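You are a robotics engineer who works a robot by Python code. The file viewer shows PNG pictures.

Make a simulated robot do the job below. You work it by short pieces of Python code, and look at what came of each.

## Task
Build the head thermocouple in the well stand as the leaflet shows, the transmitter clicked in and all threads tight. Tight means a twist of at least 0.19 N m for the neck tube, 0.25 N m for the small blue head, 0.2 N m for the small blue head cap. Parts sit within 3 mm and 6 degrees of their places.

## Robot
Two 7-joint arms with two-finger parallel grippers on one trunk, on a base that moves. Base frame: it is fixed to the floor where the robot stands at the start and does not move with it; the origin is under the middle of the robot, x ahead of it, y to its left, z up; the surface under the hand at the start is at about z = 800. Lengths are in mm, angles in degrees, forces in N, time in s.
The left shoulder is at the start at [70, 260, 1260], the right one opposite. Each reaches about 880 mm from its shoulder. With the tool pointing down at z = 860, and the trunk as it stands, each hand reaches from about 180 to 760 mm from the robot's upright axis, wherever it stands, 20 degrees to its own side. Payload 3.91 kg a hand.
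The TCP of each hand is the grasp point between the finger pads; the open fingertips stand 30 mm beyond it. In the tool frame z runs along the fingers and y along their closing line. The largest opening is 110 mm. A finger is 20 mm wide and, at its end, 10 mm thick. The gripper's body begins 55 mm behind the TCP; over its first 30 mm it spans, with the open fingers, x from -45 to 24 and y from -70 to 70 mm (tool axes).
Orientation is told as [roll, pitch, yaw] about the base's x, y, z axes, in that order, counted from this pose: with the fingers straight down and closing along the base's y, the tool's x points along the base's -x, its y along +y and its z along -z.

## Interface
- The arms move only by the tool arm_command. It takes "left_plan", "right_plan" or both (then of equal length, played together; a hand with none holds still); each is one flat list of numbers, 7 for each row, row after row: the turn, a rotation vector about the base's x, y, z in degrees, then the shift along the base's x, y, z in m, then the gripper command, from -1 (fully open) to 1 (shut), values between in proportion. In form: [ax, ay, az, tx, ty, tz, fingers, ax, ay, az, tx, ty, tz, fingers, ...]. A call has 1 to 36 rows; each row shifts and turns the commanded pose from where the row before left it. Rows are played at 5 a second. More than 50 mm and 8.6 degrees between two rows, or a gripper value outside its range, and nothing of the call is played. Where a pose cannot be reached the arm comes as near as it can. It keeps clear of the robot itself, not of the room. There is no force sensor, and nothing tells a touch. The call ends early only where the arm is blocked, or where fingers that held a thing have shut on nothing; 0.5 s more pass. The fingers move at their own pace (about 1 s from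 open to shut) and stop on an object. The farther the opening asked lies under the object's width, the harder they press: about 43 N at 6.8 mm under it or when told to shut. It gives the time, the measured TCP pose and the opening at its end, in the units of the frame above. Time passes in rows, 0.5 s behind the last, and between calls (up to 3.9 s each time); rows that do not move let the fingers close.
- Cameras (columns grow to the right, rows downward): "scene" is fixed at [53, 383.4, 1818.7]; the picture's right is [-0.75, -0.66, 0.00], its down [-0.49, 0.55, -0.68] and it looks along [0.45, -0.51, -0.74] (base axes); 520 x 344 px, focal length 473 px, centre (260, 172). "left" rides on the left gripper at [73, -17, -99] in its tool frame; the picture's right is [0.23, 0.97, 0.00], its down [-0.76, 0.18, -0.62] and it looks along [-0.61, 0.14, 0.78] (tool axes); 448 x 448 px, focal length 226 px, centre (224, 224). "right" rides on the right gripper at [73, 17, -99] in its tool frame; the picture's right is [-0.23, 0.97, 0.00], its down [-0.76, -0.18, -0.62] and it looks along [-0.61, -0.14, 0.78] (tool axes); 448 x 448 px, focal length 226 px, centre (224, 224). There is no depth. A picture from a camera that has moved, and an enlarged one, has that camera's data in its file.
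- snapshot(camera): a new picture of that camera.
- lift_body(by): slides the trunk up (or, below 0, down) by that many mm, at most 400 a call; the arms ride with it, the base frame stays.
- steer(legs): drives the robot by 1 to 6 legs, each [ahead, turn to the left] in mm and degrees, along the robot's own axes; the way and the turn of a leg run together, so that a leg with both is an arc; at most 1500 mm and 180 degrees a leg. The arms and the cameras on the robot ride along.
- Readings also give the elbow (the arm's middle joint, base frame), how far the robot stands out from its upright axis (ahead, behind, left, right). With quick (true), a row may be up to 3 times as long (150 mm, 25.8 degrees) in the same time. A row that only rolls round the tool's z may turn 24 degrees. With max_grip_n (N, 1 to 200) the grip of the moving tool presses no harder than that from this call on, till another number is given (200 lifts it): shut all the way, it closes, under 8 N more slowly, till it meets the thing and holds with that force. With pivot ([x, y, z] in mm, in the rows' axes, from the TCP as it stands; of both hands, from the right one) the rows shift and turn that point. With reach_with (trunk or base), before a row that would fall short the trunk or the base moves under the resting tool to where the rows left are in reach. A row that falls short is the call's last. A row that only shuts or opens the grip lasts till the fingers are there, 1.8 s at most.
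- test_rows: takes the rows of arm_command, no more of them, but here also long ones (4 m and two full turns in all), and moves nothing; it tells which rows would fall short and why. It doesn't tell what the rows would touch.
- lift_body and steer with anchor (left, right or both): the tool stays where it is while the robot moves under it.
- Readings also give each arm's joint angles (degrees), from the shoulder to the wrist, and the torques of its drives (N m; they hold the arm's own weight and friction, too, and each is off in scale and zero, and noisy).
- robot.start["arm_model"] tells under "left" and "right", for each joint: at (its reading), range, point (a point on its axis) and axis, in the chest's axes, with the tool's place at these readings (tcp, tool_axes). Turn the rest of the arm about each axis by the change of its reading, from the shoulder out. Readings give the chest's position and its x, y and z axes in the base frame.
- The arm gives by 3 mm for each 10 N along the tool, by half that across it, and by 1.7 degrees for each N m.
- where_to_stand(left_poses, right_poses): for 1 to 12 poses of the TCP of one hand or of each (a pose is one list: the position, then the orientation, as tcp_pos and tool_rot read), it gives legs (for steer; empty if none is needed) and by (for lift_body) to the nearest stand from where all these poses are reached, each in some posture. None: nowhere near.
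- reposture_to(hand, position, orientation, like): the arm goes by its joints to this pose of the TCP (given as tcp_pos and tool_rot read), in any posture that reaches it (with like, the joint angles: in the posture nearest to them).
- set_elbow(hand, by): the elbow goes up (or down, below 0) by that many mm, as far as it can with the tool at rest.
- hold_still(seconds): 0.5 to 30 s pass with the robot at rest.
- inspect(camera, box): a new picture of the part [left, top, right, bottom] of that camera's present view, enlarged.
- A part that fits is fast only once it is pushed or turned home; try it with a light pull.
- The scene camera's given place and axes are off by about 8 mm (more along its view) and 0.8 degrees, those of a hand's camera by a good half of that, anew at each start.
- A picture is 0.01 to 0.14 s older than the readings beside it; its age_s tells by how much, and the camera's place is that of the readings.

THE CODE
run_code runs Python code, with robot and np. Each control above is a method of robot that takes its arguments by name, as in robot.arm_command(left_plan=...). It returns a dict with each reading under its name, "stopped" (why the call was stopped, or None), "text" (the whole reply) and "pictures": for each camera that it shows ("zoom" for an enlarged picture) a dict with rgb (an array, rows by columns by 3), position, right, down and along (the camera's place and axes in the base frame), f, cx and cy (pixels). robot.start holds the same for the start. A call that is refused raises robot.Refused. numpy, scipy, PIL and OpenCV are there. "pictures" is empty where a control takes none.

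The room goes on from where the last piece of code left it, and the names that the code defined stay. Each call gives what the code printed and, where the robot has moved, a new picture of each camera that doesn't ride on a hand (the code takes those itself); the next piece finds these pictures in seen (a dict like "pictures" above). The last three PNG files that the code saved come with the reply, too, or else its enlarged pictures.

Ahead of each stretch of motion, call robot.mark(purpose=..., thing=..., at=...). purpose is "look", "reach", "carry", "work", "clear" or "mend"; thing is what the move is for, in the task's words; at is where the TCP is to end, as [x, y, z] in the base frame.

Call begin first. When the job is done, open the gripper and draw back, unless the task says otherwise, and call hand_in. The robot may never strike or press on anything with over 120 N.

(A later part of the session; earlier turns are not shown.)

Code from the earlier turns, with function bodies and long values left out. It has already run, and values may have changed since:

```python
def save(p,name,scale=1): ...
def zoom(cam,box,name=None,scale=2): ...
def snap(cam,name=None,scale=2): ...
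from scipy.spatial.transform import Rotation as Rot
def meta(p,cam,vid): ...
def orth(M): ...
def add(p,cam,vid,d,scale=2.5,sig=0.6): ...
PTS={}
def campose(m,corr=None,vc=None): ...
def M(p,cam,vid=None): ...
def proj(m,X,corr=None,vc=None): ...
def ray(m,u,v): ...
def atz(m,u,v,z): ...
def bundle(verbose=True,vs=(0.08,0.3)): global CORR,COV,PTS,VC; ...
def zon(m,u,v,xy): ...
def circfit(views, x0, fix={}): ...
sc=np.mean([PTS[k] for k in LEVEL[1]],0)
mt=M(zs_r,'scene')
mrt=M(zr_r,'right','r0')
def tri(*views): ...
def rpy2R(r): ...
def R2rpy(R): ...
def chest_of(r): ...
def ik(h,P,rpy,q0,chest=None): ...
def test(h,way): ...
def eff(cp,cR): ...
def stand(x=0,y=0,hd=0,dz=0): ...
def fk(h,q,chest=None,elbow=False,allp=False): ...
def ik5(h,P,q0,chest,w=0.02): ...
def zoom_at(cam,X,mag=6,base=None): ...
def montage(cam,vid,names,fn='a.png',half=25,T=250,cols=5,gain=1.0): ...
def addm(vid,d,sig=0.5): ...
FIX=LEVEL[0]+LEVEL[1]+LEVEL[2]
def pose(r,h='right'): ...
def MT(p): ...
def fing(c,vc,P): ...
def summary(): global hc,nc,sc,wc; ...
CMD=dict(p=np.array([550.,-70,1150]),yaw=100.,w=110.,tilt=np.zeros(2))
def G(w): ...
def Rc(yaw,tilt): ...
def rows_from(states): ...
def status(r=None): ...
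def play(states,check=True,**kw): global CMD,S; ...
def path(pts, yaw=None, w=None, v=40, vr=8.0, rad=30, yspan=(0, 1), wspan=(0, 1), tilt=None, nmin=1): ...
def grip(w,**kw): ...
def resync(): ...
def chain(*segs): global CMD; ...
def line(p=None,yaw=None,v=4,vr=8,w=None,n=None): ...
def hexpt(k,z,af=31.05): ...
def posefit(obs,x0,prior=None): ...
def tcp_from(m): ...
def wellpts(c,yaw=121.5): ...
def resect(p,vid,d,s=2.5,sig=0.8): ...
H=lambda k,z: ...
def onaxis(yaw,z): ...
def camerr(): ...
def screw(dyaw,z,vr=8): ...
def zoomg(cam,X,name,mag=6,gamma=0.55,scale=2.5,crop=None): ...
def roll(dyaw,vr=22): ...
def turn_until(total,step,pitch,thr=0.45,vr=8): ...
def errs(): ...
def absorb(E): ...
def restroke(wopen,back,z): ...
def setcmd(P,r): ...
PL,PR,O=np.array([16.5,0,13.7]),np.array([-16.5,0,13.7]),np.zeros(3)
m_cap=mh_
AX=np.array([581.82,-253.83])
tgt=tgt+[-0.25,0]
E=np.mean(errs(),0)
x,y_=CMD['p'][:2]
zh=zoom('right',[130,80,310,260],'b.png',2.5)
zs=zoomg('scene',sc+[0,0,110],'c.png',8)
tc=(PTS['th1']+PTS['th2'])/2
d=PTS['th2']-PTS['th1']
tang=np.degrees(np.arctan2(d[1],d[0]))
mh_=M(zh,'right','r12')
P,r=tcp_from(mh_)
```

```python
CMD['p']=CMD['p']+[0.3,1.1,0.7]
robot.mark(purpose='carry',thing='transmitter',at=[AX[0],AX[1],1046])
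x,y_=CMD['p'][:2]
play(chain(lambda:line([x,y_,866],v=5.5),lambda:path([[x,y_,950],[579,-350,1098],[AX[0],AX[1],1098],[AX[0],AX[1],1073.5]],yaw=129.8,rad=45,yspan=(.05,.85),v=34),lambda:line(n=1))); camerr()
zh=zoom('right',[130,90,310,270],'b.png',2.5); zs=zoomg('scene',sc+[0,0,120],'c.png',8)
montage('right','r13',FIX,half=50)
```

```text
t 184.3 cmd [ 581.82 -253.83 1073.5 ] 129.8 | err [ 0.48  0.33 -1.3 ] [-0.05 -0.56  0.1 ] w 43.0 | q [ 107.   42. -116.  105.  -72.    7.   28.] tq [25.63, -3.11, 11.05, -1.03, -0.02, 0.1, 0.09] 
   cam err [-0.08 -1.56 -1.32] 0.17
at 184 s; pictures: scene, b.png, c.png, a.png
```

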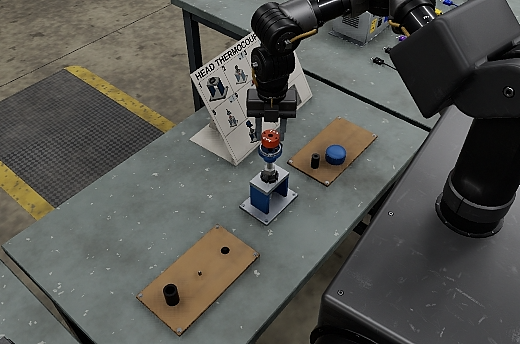

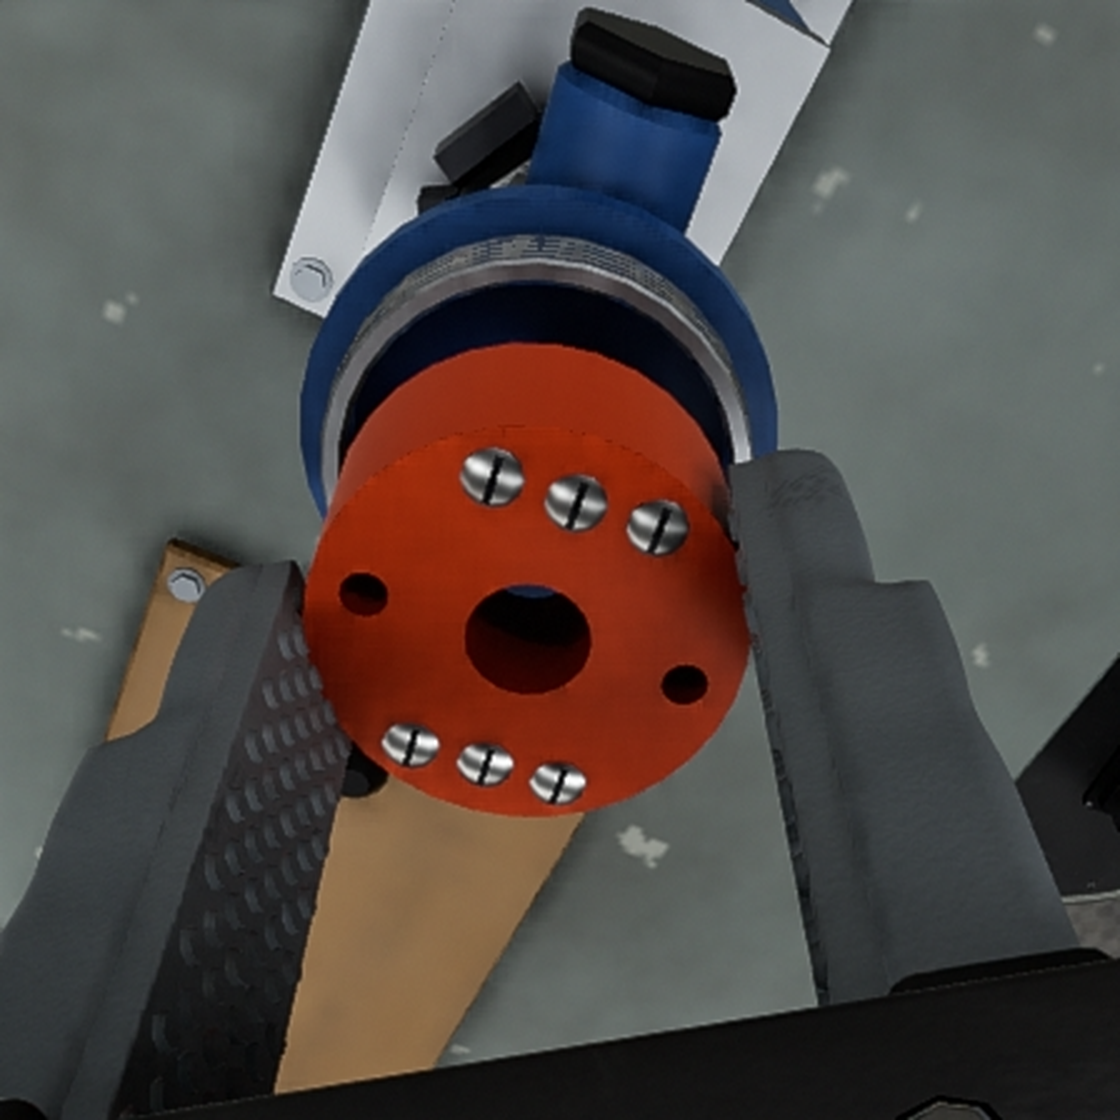

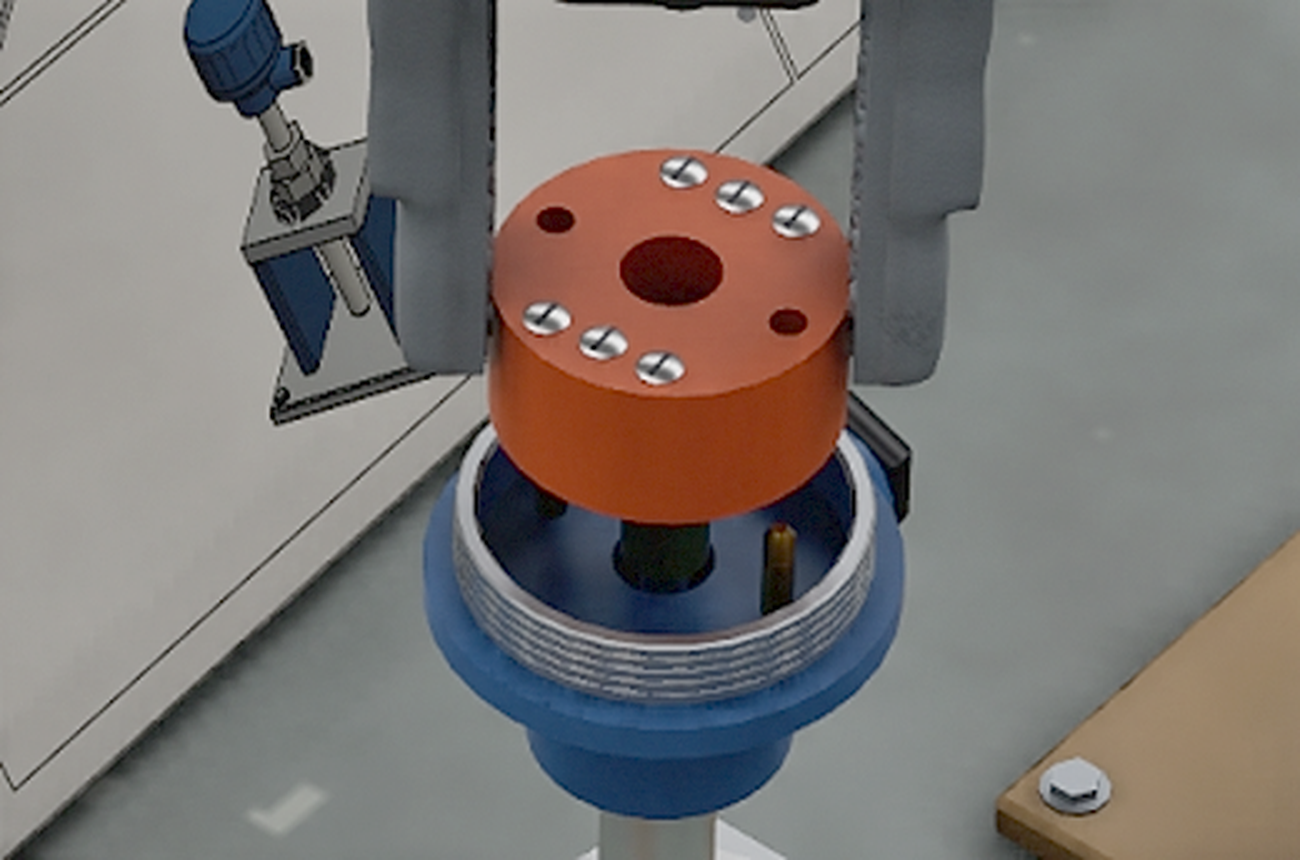

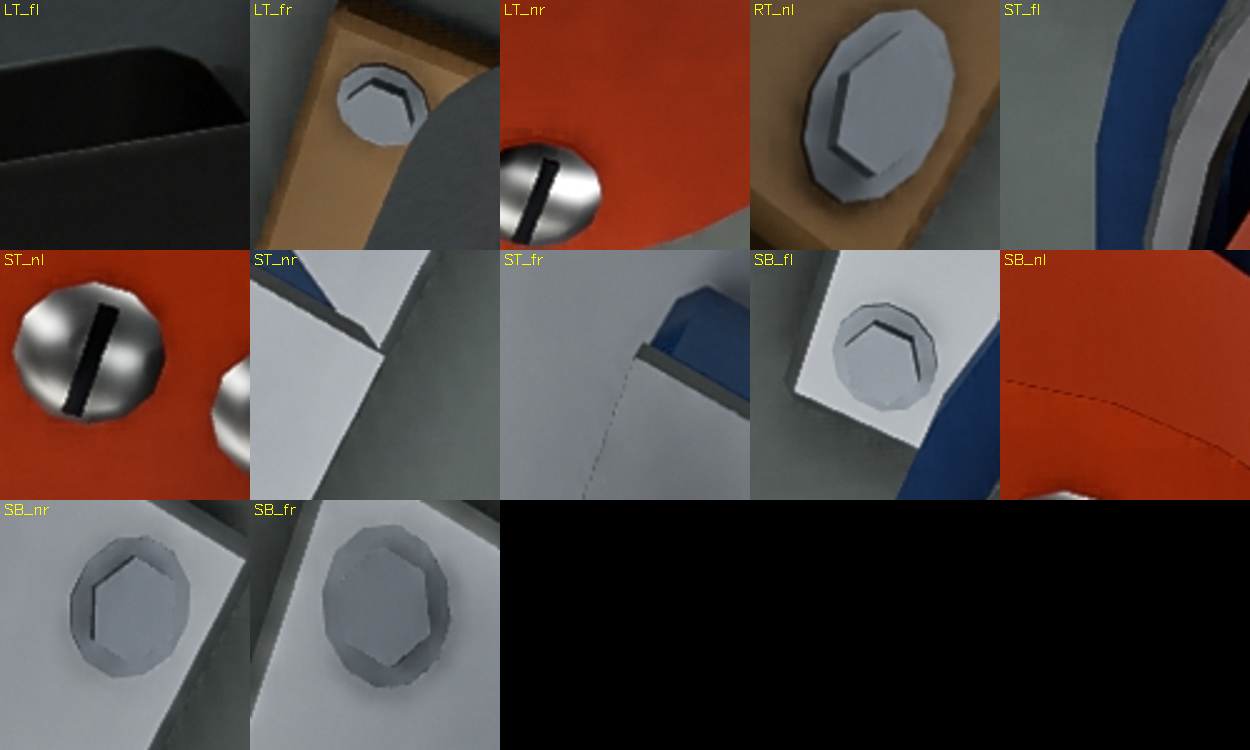

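```python
addm('r13',dict(LT_fr=(380,112),RT_nl=(887,103),ST_nr=(384,355),ST_fr=(634,357),SB_fl=(882,365),SB_nr=(135,611),SB_fr=(386,606)),sig=0.7)
bundle(False,(0.12,0.6)); summary()
mh_=M(zh,'right','r13'); ms_=M(zs,'scene'); P,r=tcp_from(mh_); print(P,r)
TL,TR=np.array([16.5,0,0]),np.array([-16.5,0,0])
ob=[(mh_,TL,364,594,2.5),(mh_,TR,684,684,2.5),(mh_,O,528,640,2.5),(ms_,TL,556,219,2.5),(ms_,TR,788,322,2.5),(ms_,O,671,270,2.5)]
xt,e=posefit(ob,[582,-254,1051,0,0,8.5],np.array([99,99,99,.5,.5,99])); print('tx',xt,e,'in tool',rpy2R(r).T@(xt[:3]-P))
print('tx bottom',circfit([(mh_,[(535,342),(420,377),(665,386)],2.5),(ms_,[(668,523),(560,498),(780,494)],2.5)],[582,-254,1031,22],{3:22.0}))
print('flange',circfit([(mh_,[(300,420),(778,425)],2.5),(ms_,[(423,560),(905,560),(664,730)],2.5)],[582,-254,1003.4,30],{2:1003.45}))
print('rim in',circfit([(mh_,[(338,450),(737,450),(540,279)],2.5),(ms_,[(474,490),(857,490),(664,637)],2.5)],[582,-254,1012.7,23]))
```

```text
scene [  0.42   0.    -0.17   1.3    7.97 -12.25] +- [0.06 0.07 0.06 1.44 1.43 1.44]
left [ 0.2  -0.19 -0.13 -2.39  1.92  1.64] +- [0.15 0.15 0.15 1.35 1.27 1.4 ]
right [0.01 0.29 0.03 4.59 2.26 3.15] +- [0.05 0.06 0.06 0.22 0.23 0.51]
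l0 [-0.03  0.02 -0.    0.09 -0.07  0.03]
r0 [ 0.07 -0.06  0.05 -0.31 -0.21  0.36]
r1 [ 0.05  0.06 -0.06  0.17  0.75 -0.23]
r10 [ 0.02 -0.03  0.01 -0.18  0.03  0.66]
r11 [-0.02  0.04  0.06 -0.25  0.15  1.28]
r12 [ 0.03  0.04 -0.03  0.1  -0.   -0.3 ]
r13 [ 0.09 -0.02 -0.02 -0.05  0.62  0.27]
r2 [ 0.03  0.02 -0.02 -0.02 -0.8  -0.36]
r3 [ 0.03 -0.08  0.01  0.05  0.41  0.69]
r4 [-0.07  0.03 -0.04  0.06 -0.43 -0.81]
r6 [-0.03 -0.07 -0.04 -0.21 -0.76 -0.07]
r7 [-0.03 -0.03  0.01  0.16 -0.33  0.01]
r8 [ 0.04 -0.01  0.09  0.14  0.28 -0.72]
r9 [ 0.07 -0.03  0.02  0.3   0.24 -0.48]
rms 0.41140464720298753 [(np.float64(1.8), 'l0', 'n5'), (np.float64(1.0), 'r0', 'SB_fr'), (np.float64(1.0), 'r6', 'n5'), (np.float64(0.9), 's', 'n0'), (np.float64(0.9), 's', 'pinR')]
neck [553.94  35.64 833.32] well [551.48 125.66 914.63] head [556.4  -54.48 836.51] stand [ 581.81 -253.84  903.42] bolt [616.24 168.37 810.21]
w 13.616600727043624 31.045448114015507
n 31.47194841922078 26.991425335359498
stand yaw 1.5608261115315543 91.95164262508483
[ 581.76 -254.59 1072.55] [ -0.29   0.3  129.95]
tx [ 582.06 -254.43 1050.84    0.02   -0.14    8.82] 0.9603652189183549 in tool [-0.05 -0.22 21.71]
tx bottom (array([ 582.15, -254.47, 1029.86,   22.  ]), np.float64(0.5492733625649819))
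flange (array([ 581.58, -253.44, 1003.45,   29.89]), np.float64(0.013523482362575834))
rim in (array([ 581.78, -253.88, 1012.93,   23.85]), np.float64(0.21096144024788188))
at 184 s; pictures: none, as the robot has not moved
```

```python
CMD['p']=P.copy(); tgt=P[:2]+[-0.3,0.6]
play(chain(lambda:[dict(CMD,p=np.array([*tgt,1071.5]),yaw=CMD['yaw']-0.3)],lambda:line([*tgt,1056],v=2.6))); E=np.mean(errs(),0); print(E)
if E[2]<1.3:
    play(line([*tgt,1046],v=2.5)); E=np.mean(errs(),0); print(E)
zh=zoom('right',[130,90,310,270],'b.png',2.5); zs=zoomg('scene',sc+[0,0,120],'c.png',8)
```

```text
t 185.9 cmd [ 581.46 -253.99 1056.  ] 129.5 | err [0.14 1.09 0.8 ] [ 0.02 -0.5   0.  ] w 43.0 | q [ 105.   42. -116.  104.  -71.    5.   28.] tq [24.61, -2.64, 10.76, -1.17, 0.1, -0.11, 0.22] 
[ 0.41  1.17  0.85  0.04 -0.47 -0.02]
t 187.1 cmd [ 581.46 -253.99 1046.  ] 129.5 | err [-1.36  2.09  0.  ] [ 0.02 -0.5  -0.1 ] w 43.0 | q [ 104.   42. -116.  104.  -70.    4.   28.] tq [24.75, -2.31, 10.02, -0.59, -0.06, 0.16, 0.21] 
[-0.98  1.51  0.62  0.05 -0.45 -0.04]
at 187 s; pictures: scene, b.png, c.png
```

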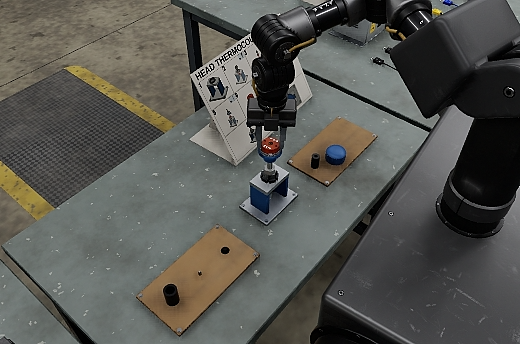

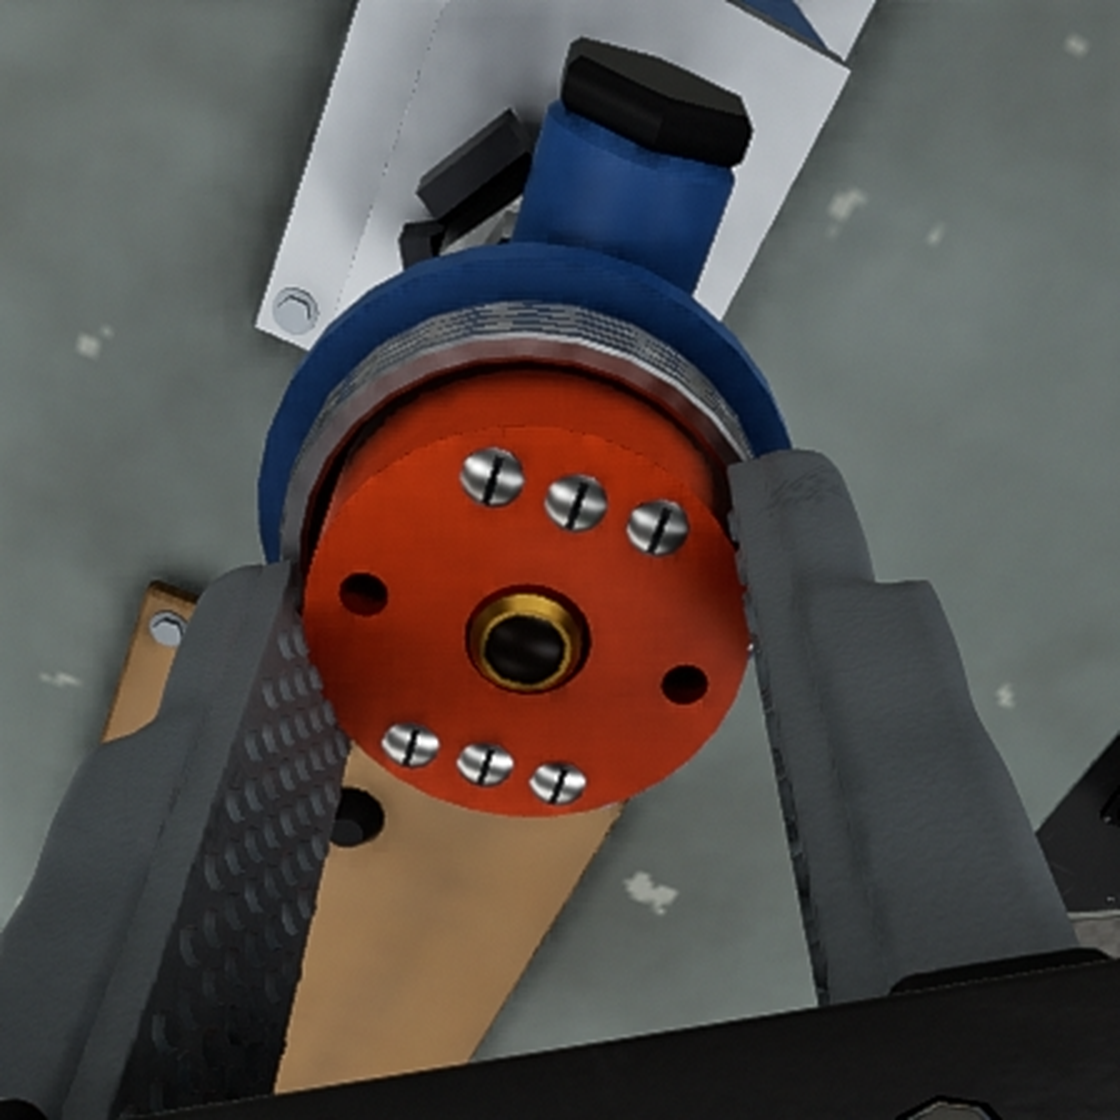

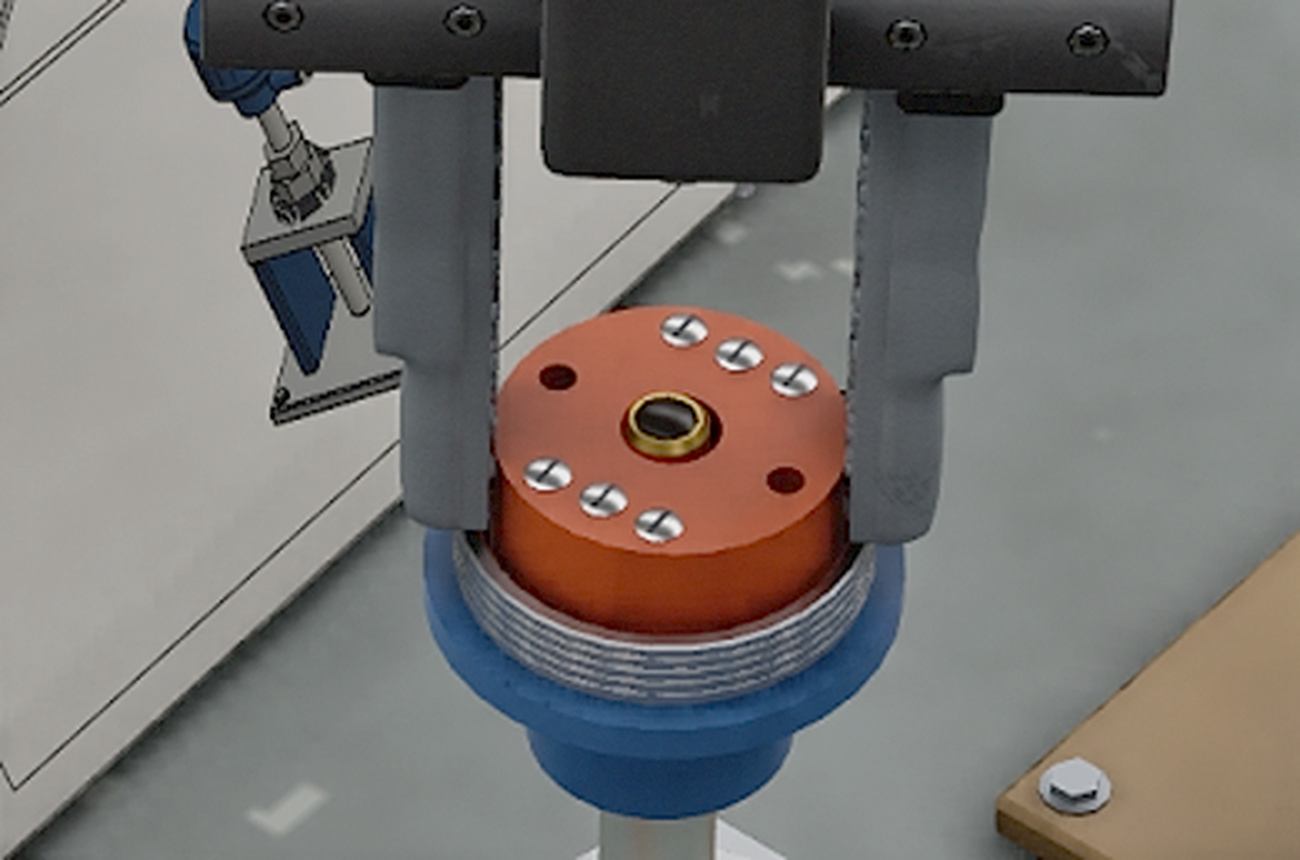

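```python
from scipy import ndimage as ndi
def txz(p):
    m=M(p,'scene'); a=p['rgb'].astype(float)[:,:,0]; out=[]
    for X in (TL,TR):
        W=np.array([*AX,1025])+Rot.from_euler('z',8.5,degrees=True).apply(X); u,v=proj(m,W); u0,v0=int(u)-14,int(v)-14
        c=a[v0:v0+28,u0:u0+28]; th=(c.min()+np.median(c))/2; lab,n=ndi.label(c<th); k=np.argmax(ndi.sum(c<th,lab,range(1,n+1)))+1
        cy,cx=ndi.center_of_mass(lab==k); out.append(zon(m,u0+cx+.5,v0+cy+.5,W[:2])[0])
    return np.round(out,2)
print('before',txz(zs))
robot.mark(purpose='work',thing='transmitter',at=[AX[0],AX[1],1045])
tgt=tgt+[0.3,-0.4]
play(line([*tgt,1041.5],v=1.5)); camerr(); print(txz(zoom_at('scene',sc+[0,0,120],8)))
play(line([*tgt,1037.5],v=1.5)); camerr()
zh=zoom('right',[130,90,310,270],'b.png',2.5); zs=zoomg('scene',sc+[0,0,120],'c.png',8); print(txz(zs))
```

```text
before [1025.31 1025.09]
t 188.1 cmd [ 581.76 -254.39 1041.5 ] 129.5 | err [-1.26  1.79  4.1 ] [ 0.11 -0.3   0.  ] w 43.0 | q [ 104.   42. -116.  103.  -70.    5.   28.] tq [20.39, -2.35, 7.83, -0.99, -0.17, -0.52, 0.13] 
   cam err [-0.45  0.37  4.32] -0.09
[1024.32 1024.15]
t 188.8 cmd [ 581.76 -254.39 1037.5 ] 129.5 | err [-1.26  1.99  8.  ] [-0.04 -0.42  0.  ] w 43.0 | q [ 104.   42. -116.  103.  -70.    4.   28.] tq [15.76, -1.58, 5.08, -0.72, 0.09, -0.38, 0.19] 
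   cam err [0.08 0.9  7.42] -0.02
[1024.25 1024.11]
at 189 s; pictures: scene, b.png, c.png
```

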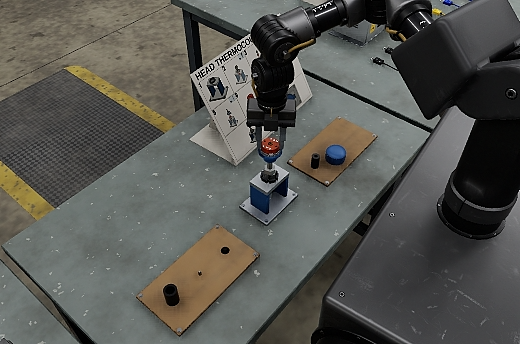

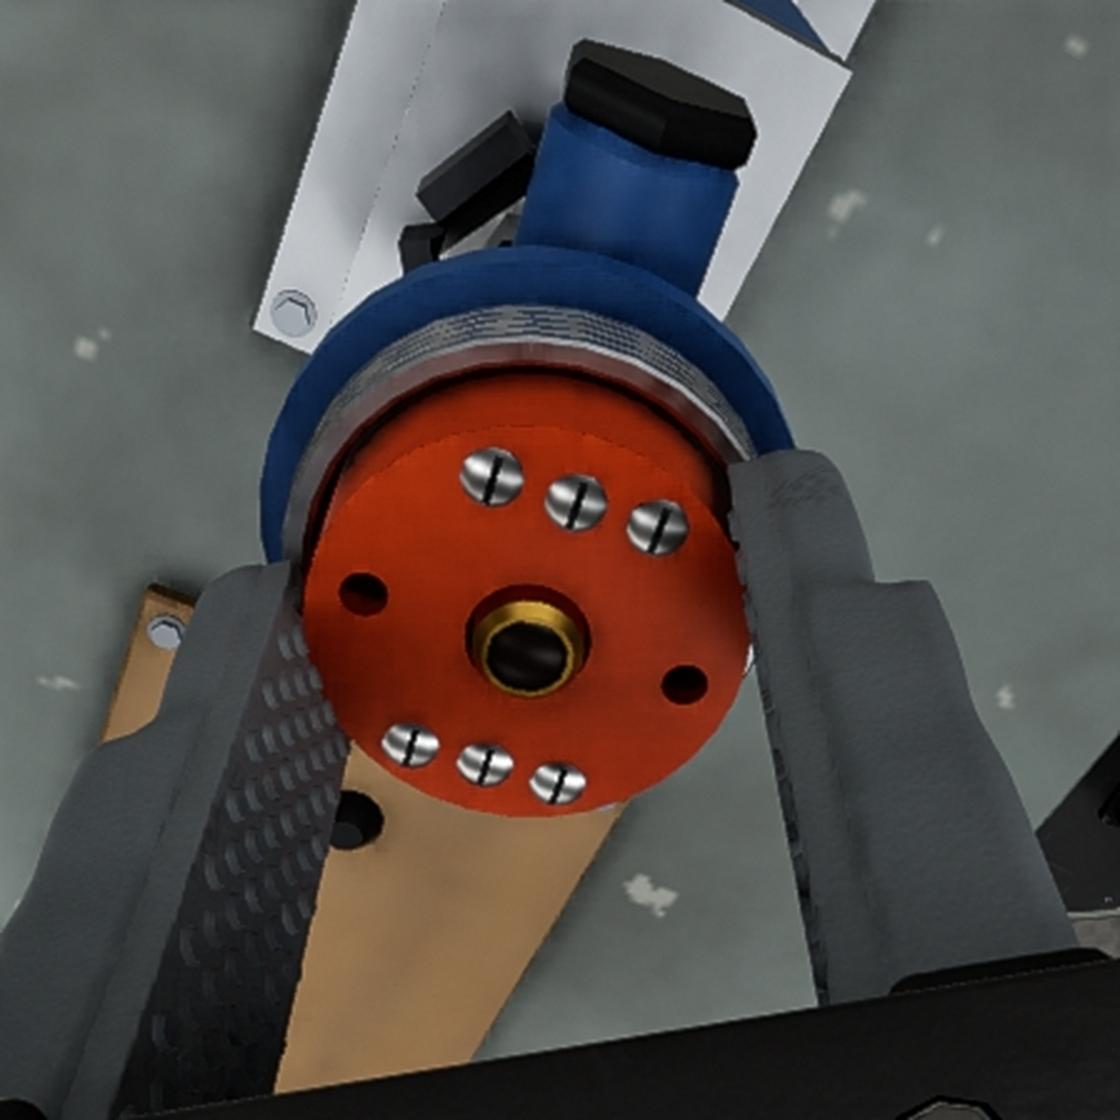

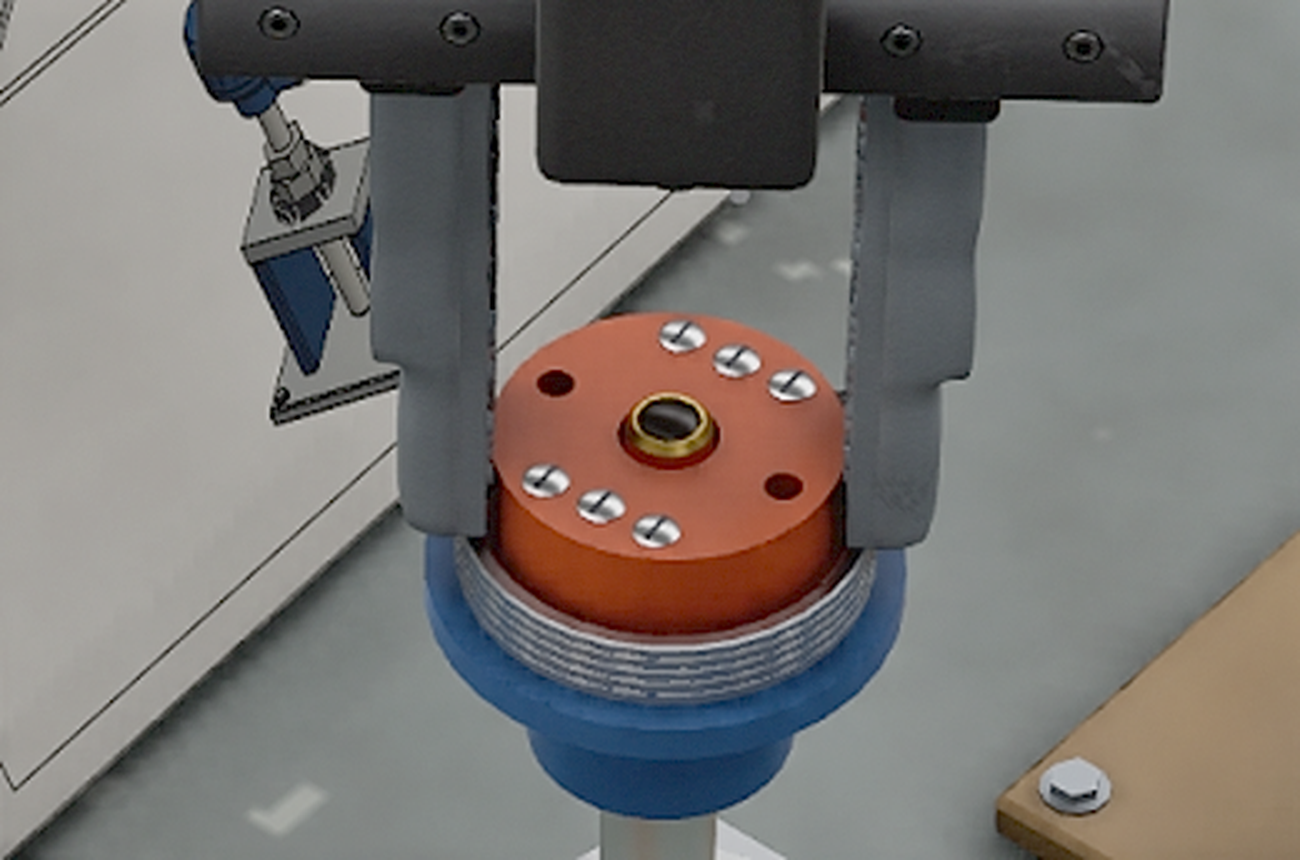

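```python
zs_prev=zs
play(line([*tgt,1049.3],v=2.4)); camerr()
zh=zoom('right',[130,90,310,270],'b.png',2.5); zs=zoomg('scene',sc+[0,0,120],'c.png',8); print(txz(zs))
```

```text
t 190.3 cmd [ 581.76 -254.39 1049.3 ] 129.5 | err [ 0.04  0.79 -2.  ] [ 0.18 -0.37  0.  ] w 43.0 | q [ 105.   42. -118.  104.  -69.    5.   28.] tq [29.28, -2.67, 12.89, -1.41, -0.04, -0.37, 0.22] 
   cam err [-0.93 -0.45 -0.71] -0.03
[1027.55 1027.59]
at 190 s; pictures: scene, b.png, c.png
```

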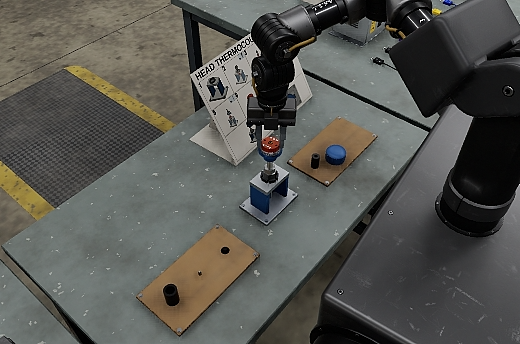

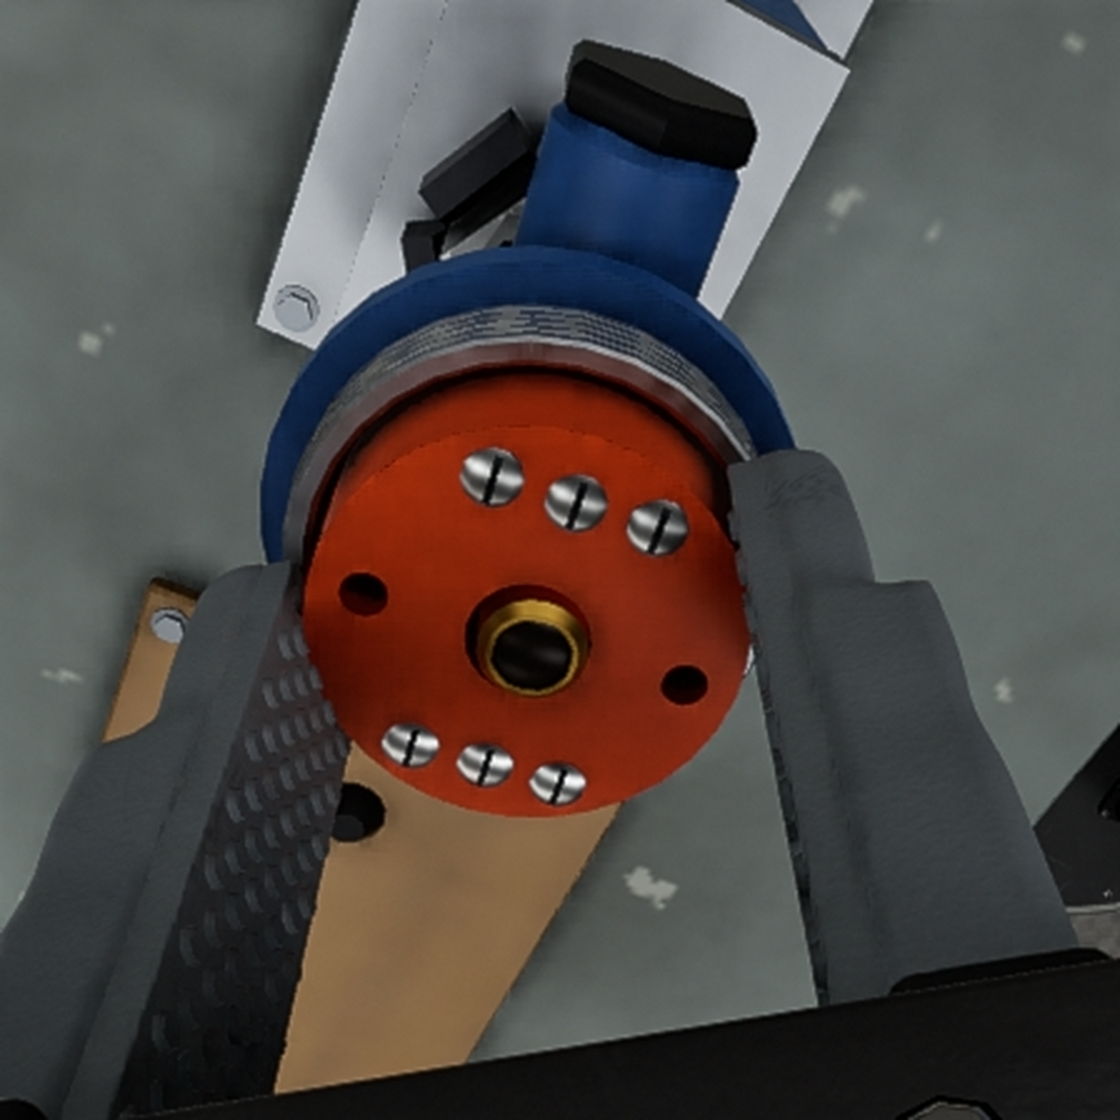

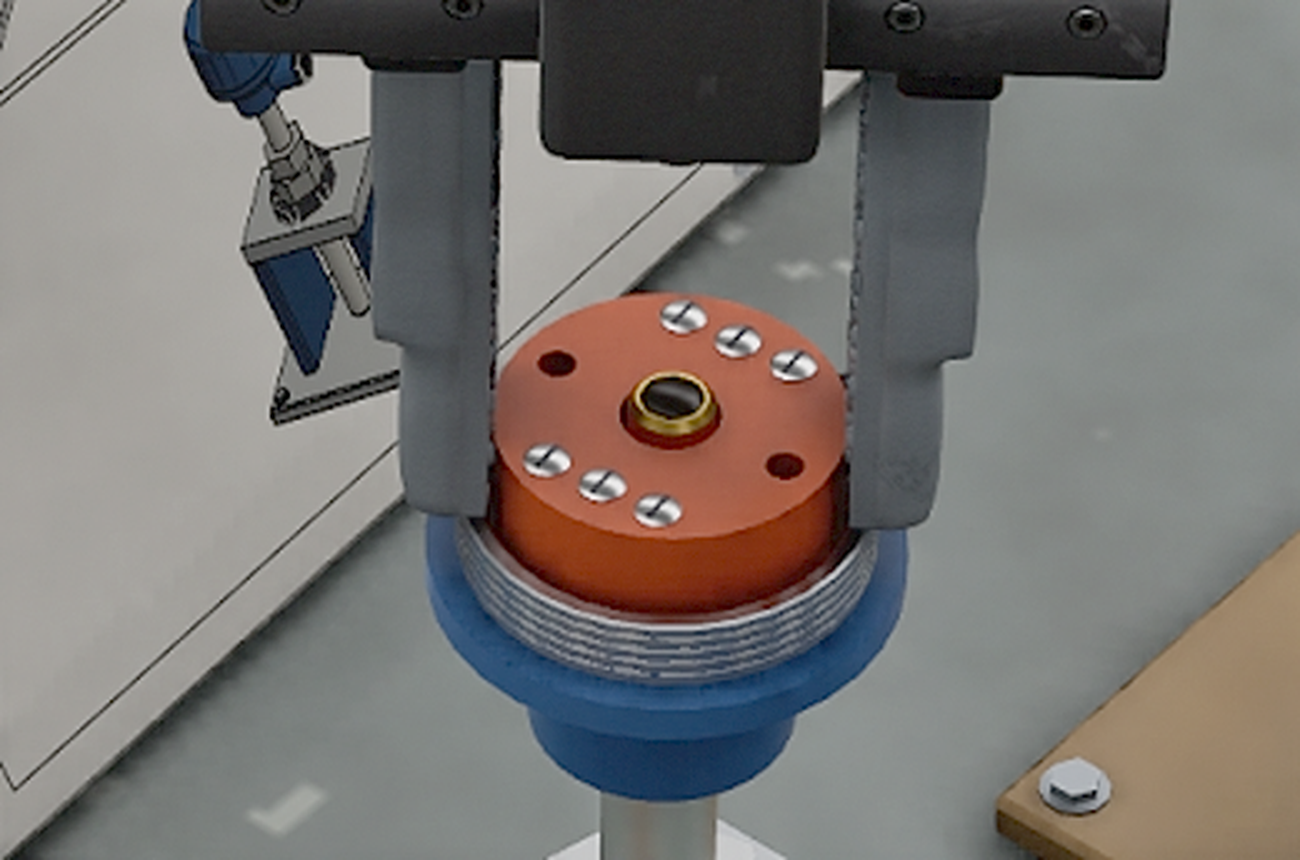

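```python
play(line([*tgt,1044.8],v=2.3)); print(txz(zoom_at('scene',sc+[0,0,120],8)))
robot.mark(purpose='clear',thing='transmitter',at=[AX[0],AX[1],1090])
grip(62); absorb(errs())
cc,e=circfit([(mt,[(557,640),(690,736),(812,675)],2.5),(mrt,[(772,365),(590,174),(700,217)],2.5),(m_cap,[(399,195),(235,17),(350,70)],2.5)],[540,-511,807.8,30],{2:807.8}); print(cc,e)
ct,e=circfit([(mt,[(566,560),(825,570),(697,654)],2.5),(mrt,[(414,360),(752,405),(560,211),(610,559)],2.5),(m_cap,[(98,165),(265,354),(388,205)],2.5)],[540,-511,835,30]); print(ct,e)
cc=(cc+ct)/2
robot.mark(purpose='reach',thing='small blue head cap',at=[cc[0],cc[1],847])
x,y_=CMD['p'][:2]
play(chain(lambda:path([[x,y_,1092],[568,-350,1082],[cc[0],cc[1],950],[cc[0],cc[1],880]],yaw=230,w=80,rad=30,yspan=(.1,.85),wspan=(.1,.6),v=36,tilt=[0,0]),lambda:line(n=1))); camerr()
zh=zoom('right',[110,70,330,290],'b.png',2.5); zs=zoomg('scene',sc+[0,0,65],'c.png',5); zs2=zoomg('scene',cc[:3],'a.png',6)
```

```text
t 191.1 cmd [ 581.76 -254.39 1044.8 ] 129.5 | err [-0.76  0.69  0.9 ] [ 0.16 -0.51  0.  ] w 43.0 | q [ 104.   42. -118.  104.  -69.    5.   28.] tq [24.75, -2.22, 10.34, -0.87, -0.24, -0.16, 0.26] 
[1024.86 1024.8 ]
t 191.7 cmd [ 581.76 -254.39 1044.8 ] 129.5 | err [-1.56  0.49 -0.5 ] [ 0.19 -0.23  0.  ] w 61.7 | q [ 104.   42. -118.  104.  -69.    5.   28.] tq [24.51, -2.15, 10.55, -0.87, 0.16, -0.14, 0.15] 
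   absorb [-1.04  0.15 -0.02  0.15 -0.25  0.01]
[ 540.53 -511.79  807.8    30.22] 0.5821837390345443
[ 540.51 -510.7   835.24   29.77] 0.28216261304777746
t 195.6 cmd [ 540.52 -511.24  880.  ] 230.0 | err [ 0.58 -0.36 -0.8 ] [ 0.36 -0.04 -0.1 ] w 79.6 | q [  84.   63. -124.   79.  -49.    4. -114.] tq [18.73, 1.34, 9.05, -1.34, 0.21, -0.07, 0.19] 
   cam err [ 1.79  0.52 -0.36] -0.15
at 196 s; pictures: scene, b.png, c.png, a.png
```

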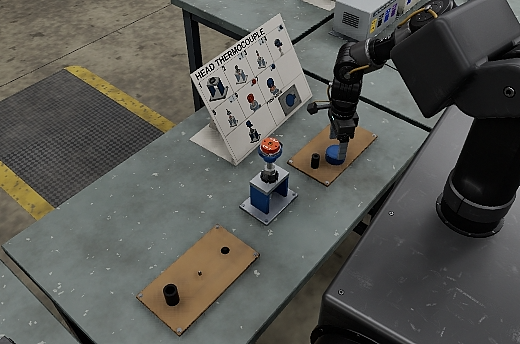

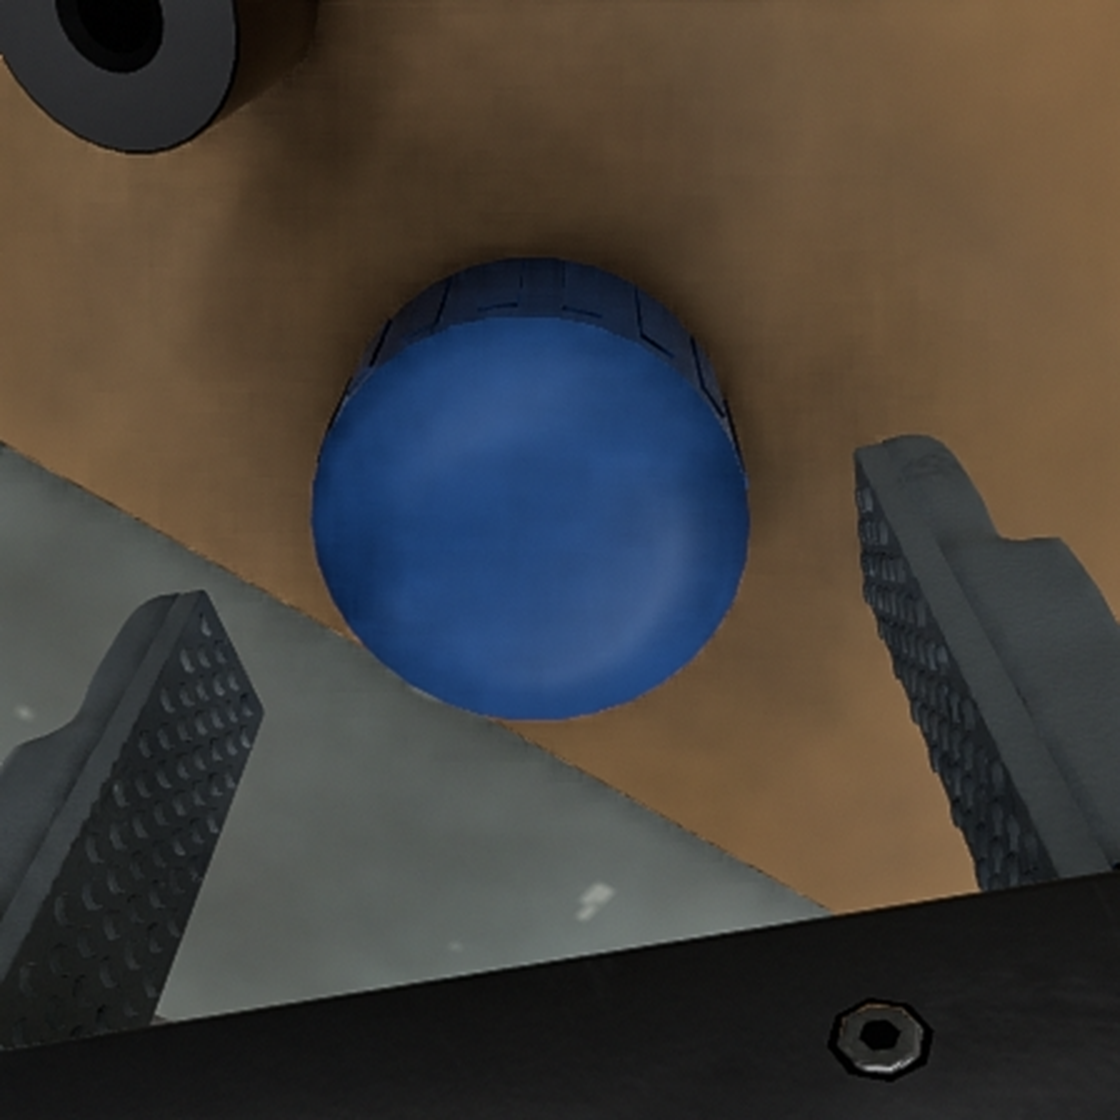

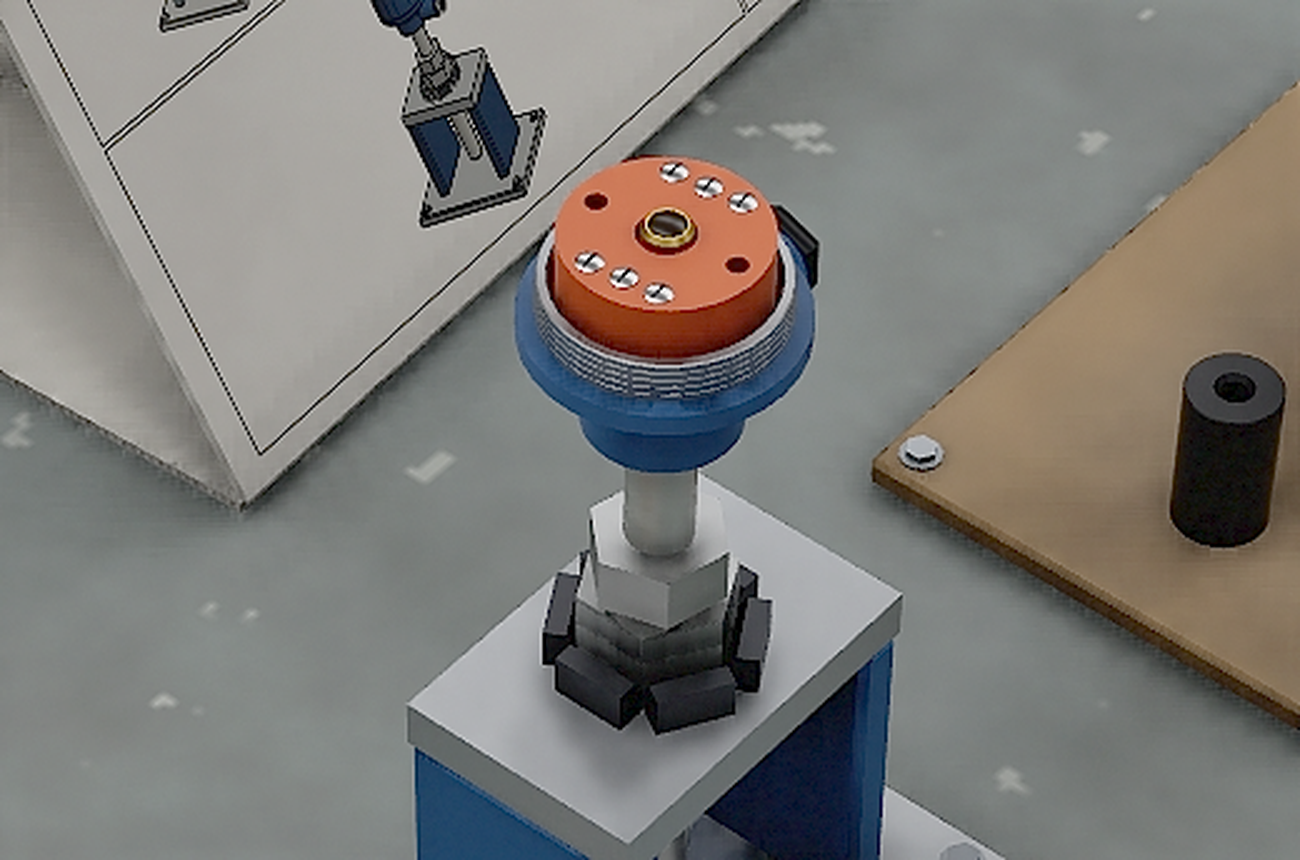

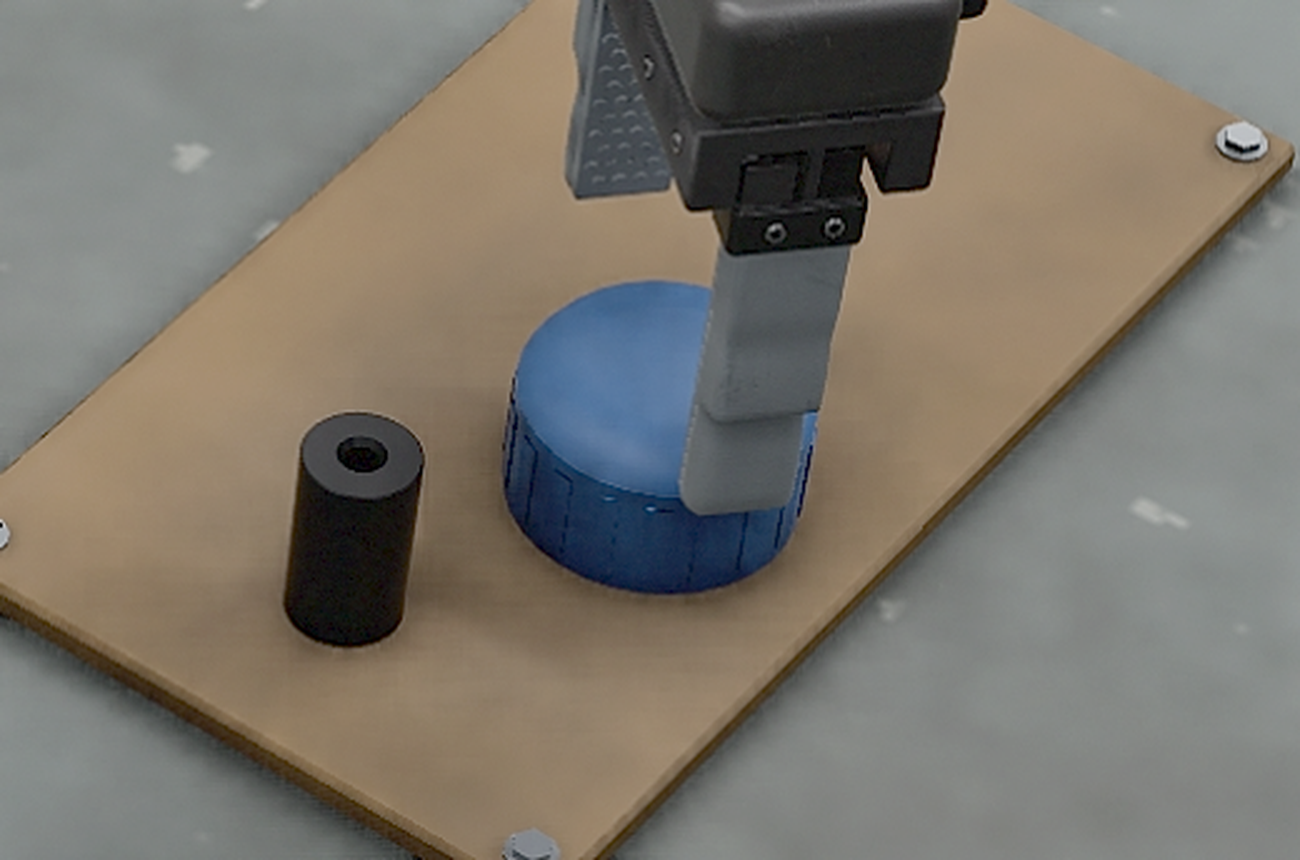

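```python
print('tx',txz(zoom_at('scene',sc+[0,0,120],8)))
mt_=MT(zh)
x,e=circfit([(mt_,[(312,510),(749,515),(535,316),(530,720),(400,352),(690,385)],2.5)],[0,0,44,29.8],{3:29.8}); print('top in tool',x,e)
x2,e=circfit([(mt_,[(312,510),(749,515),(535,316),(530,720),(400,352),(690,385)],2.5)],[0,0,44.2,29.8],{2:44.2}); print('top in tool',x2,e)
x3,e=circfit([(mt_,[(535,257),(445,279),(637,286)],2.5)],[0,0,71.6,30.2],{2:71.6,3:30.2}); print('bottom in tool',x3,e)
d=rpy2R([0,0,230])@[(x2[0]+x3[0])/2,(x2[1]+x3[1])/2,0]; print(d)
assert np.linalg.norm(d)<3
CMD['tilt']=CMD['tilt']+[0.3,0]
play(path([[*(CMD['p'][:2]+d[:2]),846.5]],v=12,w=70,tilt=[0,0])); camerr()
grip(0); camerr()
zh0=zoom('right',[110,70,330,290],'b.png',2.5)
```

```text
tx [1024.36 1024.33]
top in tool [-0.54 -1.21 45.19 29.8 ] 0.13403795230974325
top in tool [-0.06 -1.06 44.2  29.59] 0.13280443742984005
bottom in tool [-0.91 -0.9  71.6  30.2 ] 0.098930744644953
[-1.06  0.26  0.  ]
t 197.6 cmd [ 539.46 -510.99  846.5 ] 230.0 | err [1.24 1.59 0.9 ] [-0.08  0.06  0.2 ] w 69.6 | q [  79.   60. -124.   75.  -45.    5. -115.] tq [19.75, 1.99, 7.76, -1.66, -0.08, 0.15, 0.15] 
   cam err [1.48 0.3  0.23] 0.1
t 198.7 cmd [ 539.46 -510.99  846.5 ] 230.0 | err [ 1.44 -0.91  0.4 ] [0.14 0.01 0.  ] w 58.0 | q [  79.   60. -124.   75.  -45.    5. -115.] tq [18.96, 1.84, 7.62, -1.17, 0.08, 0.04, 0.13] 
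   cam err [ 1.69 -0.55  1.3 ] -0.04
at 199 s; pictures: scene, b.png
```

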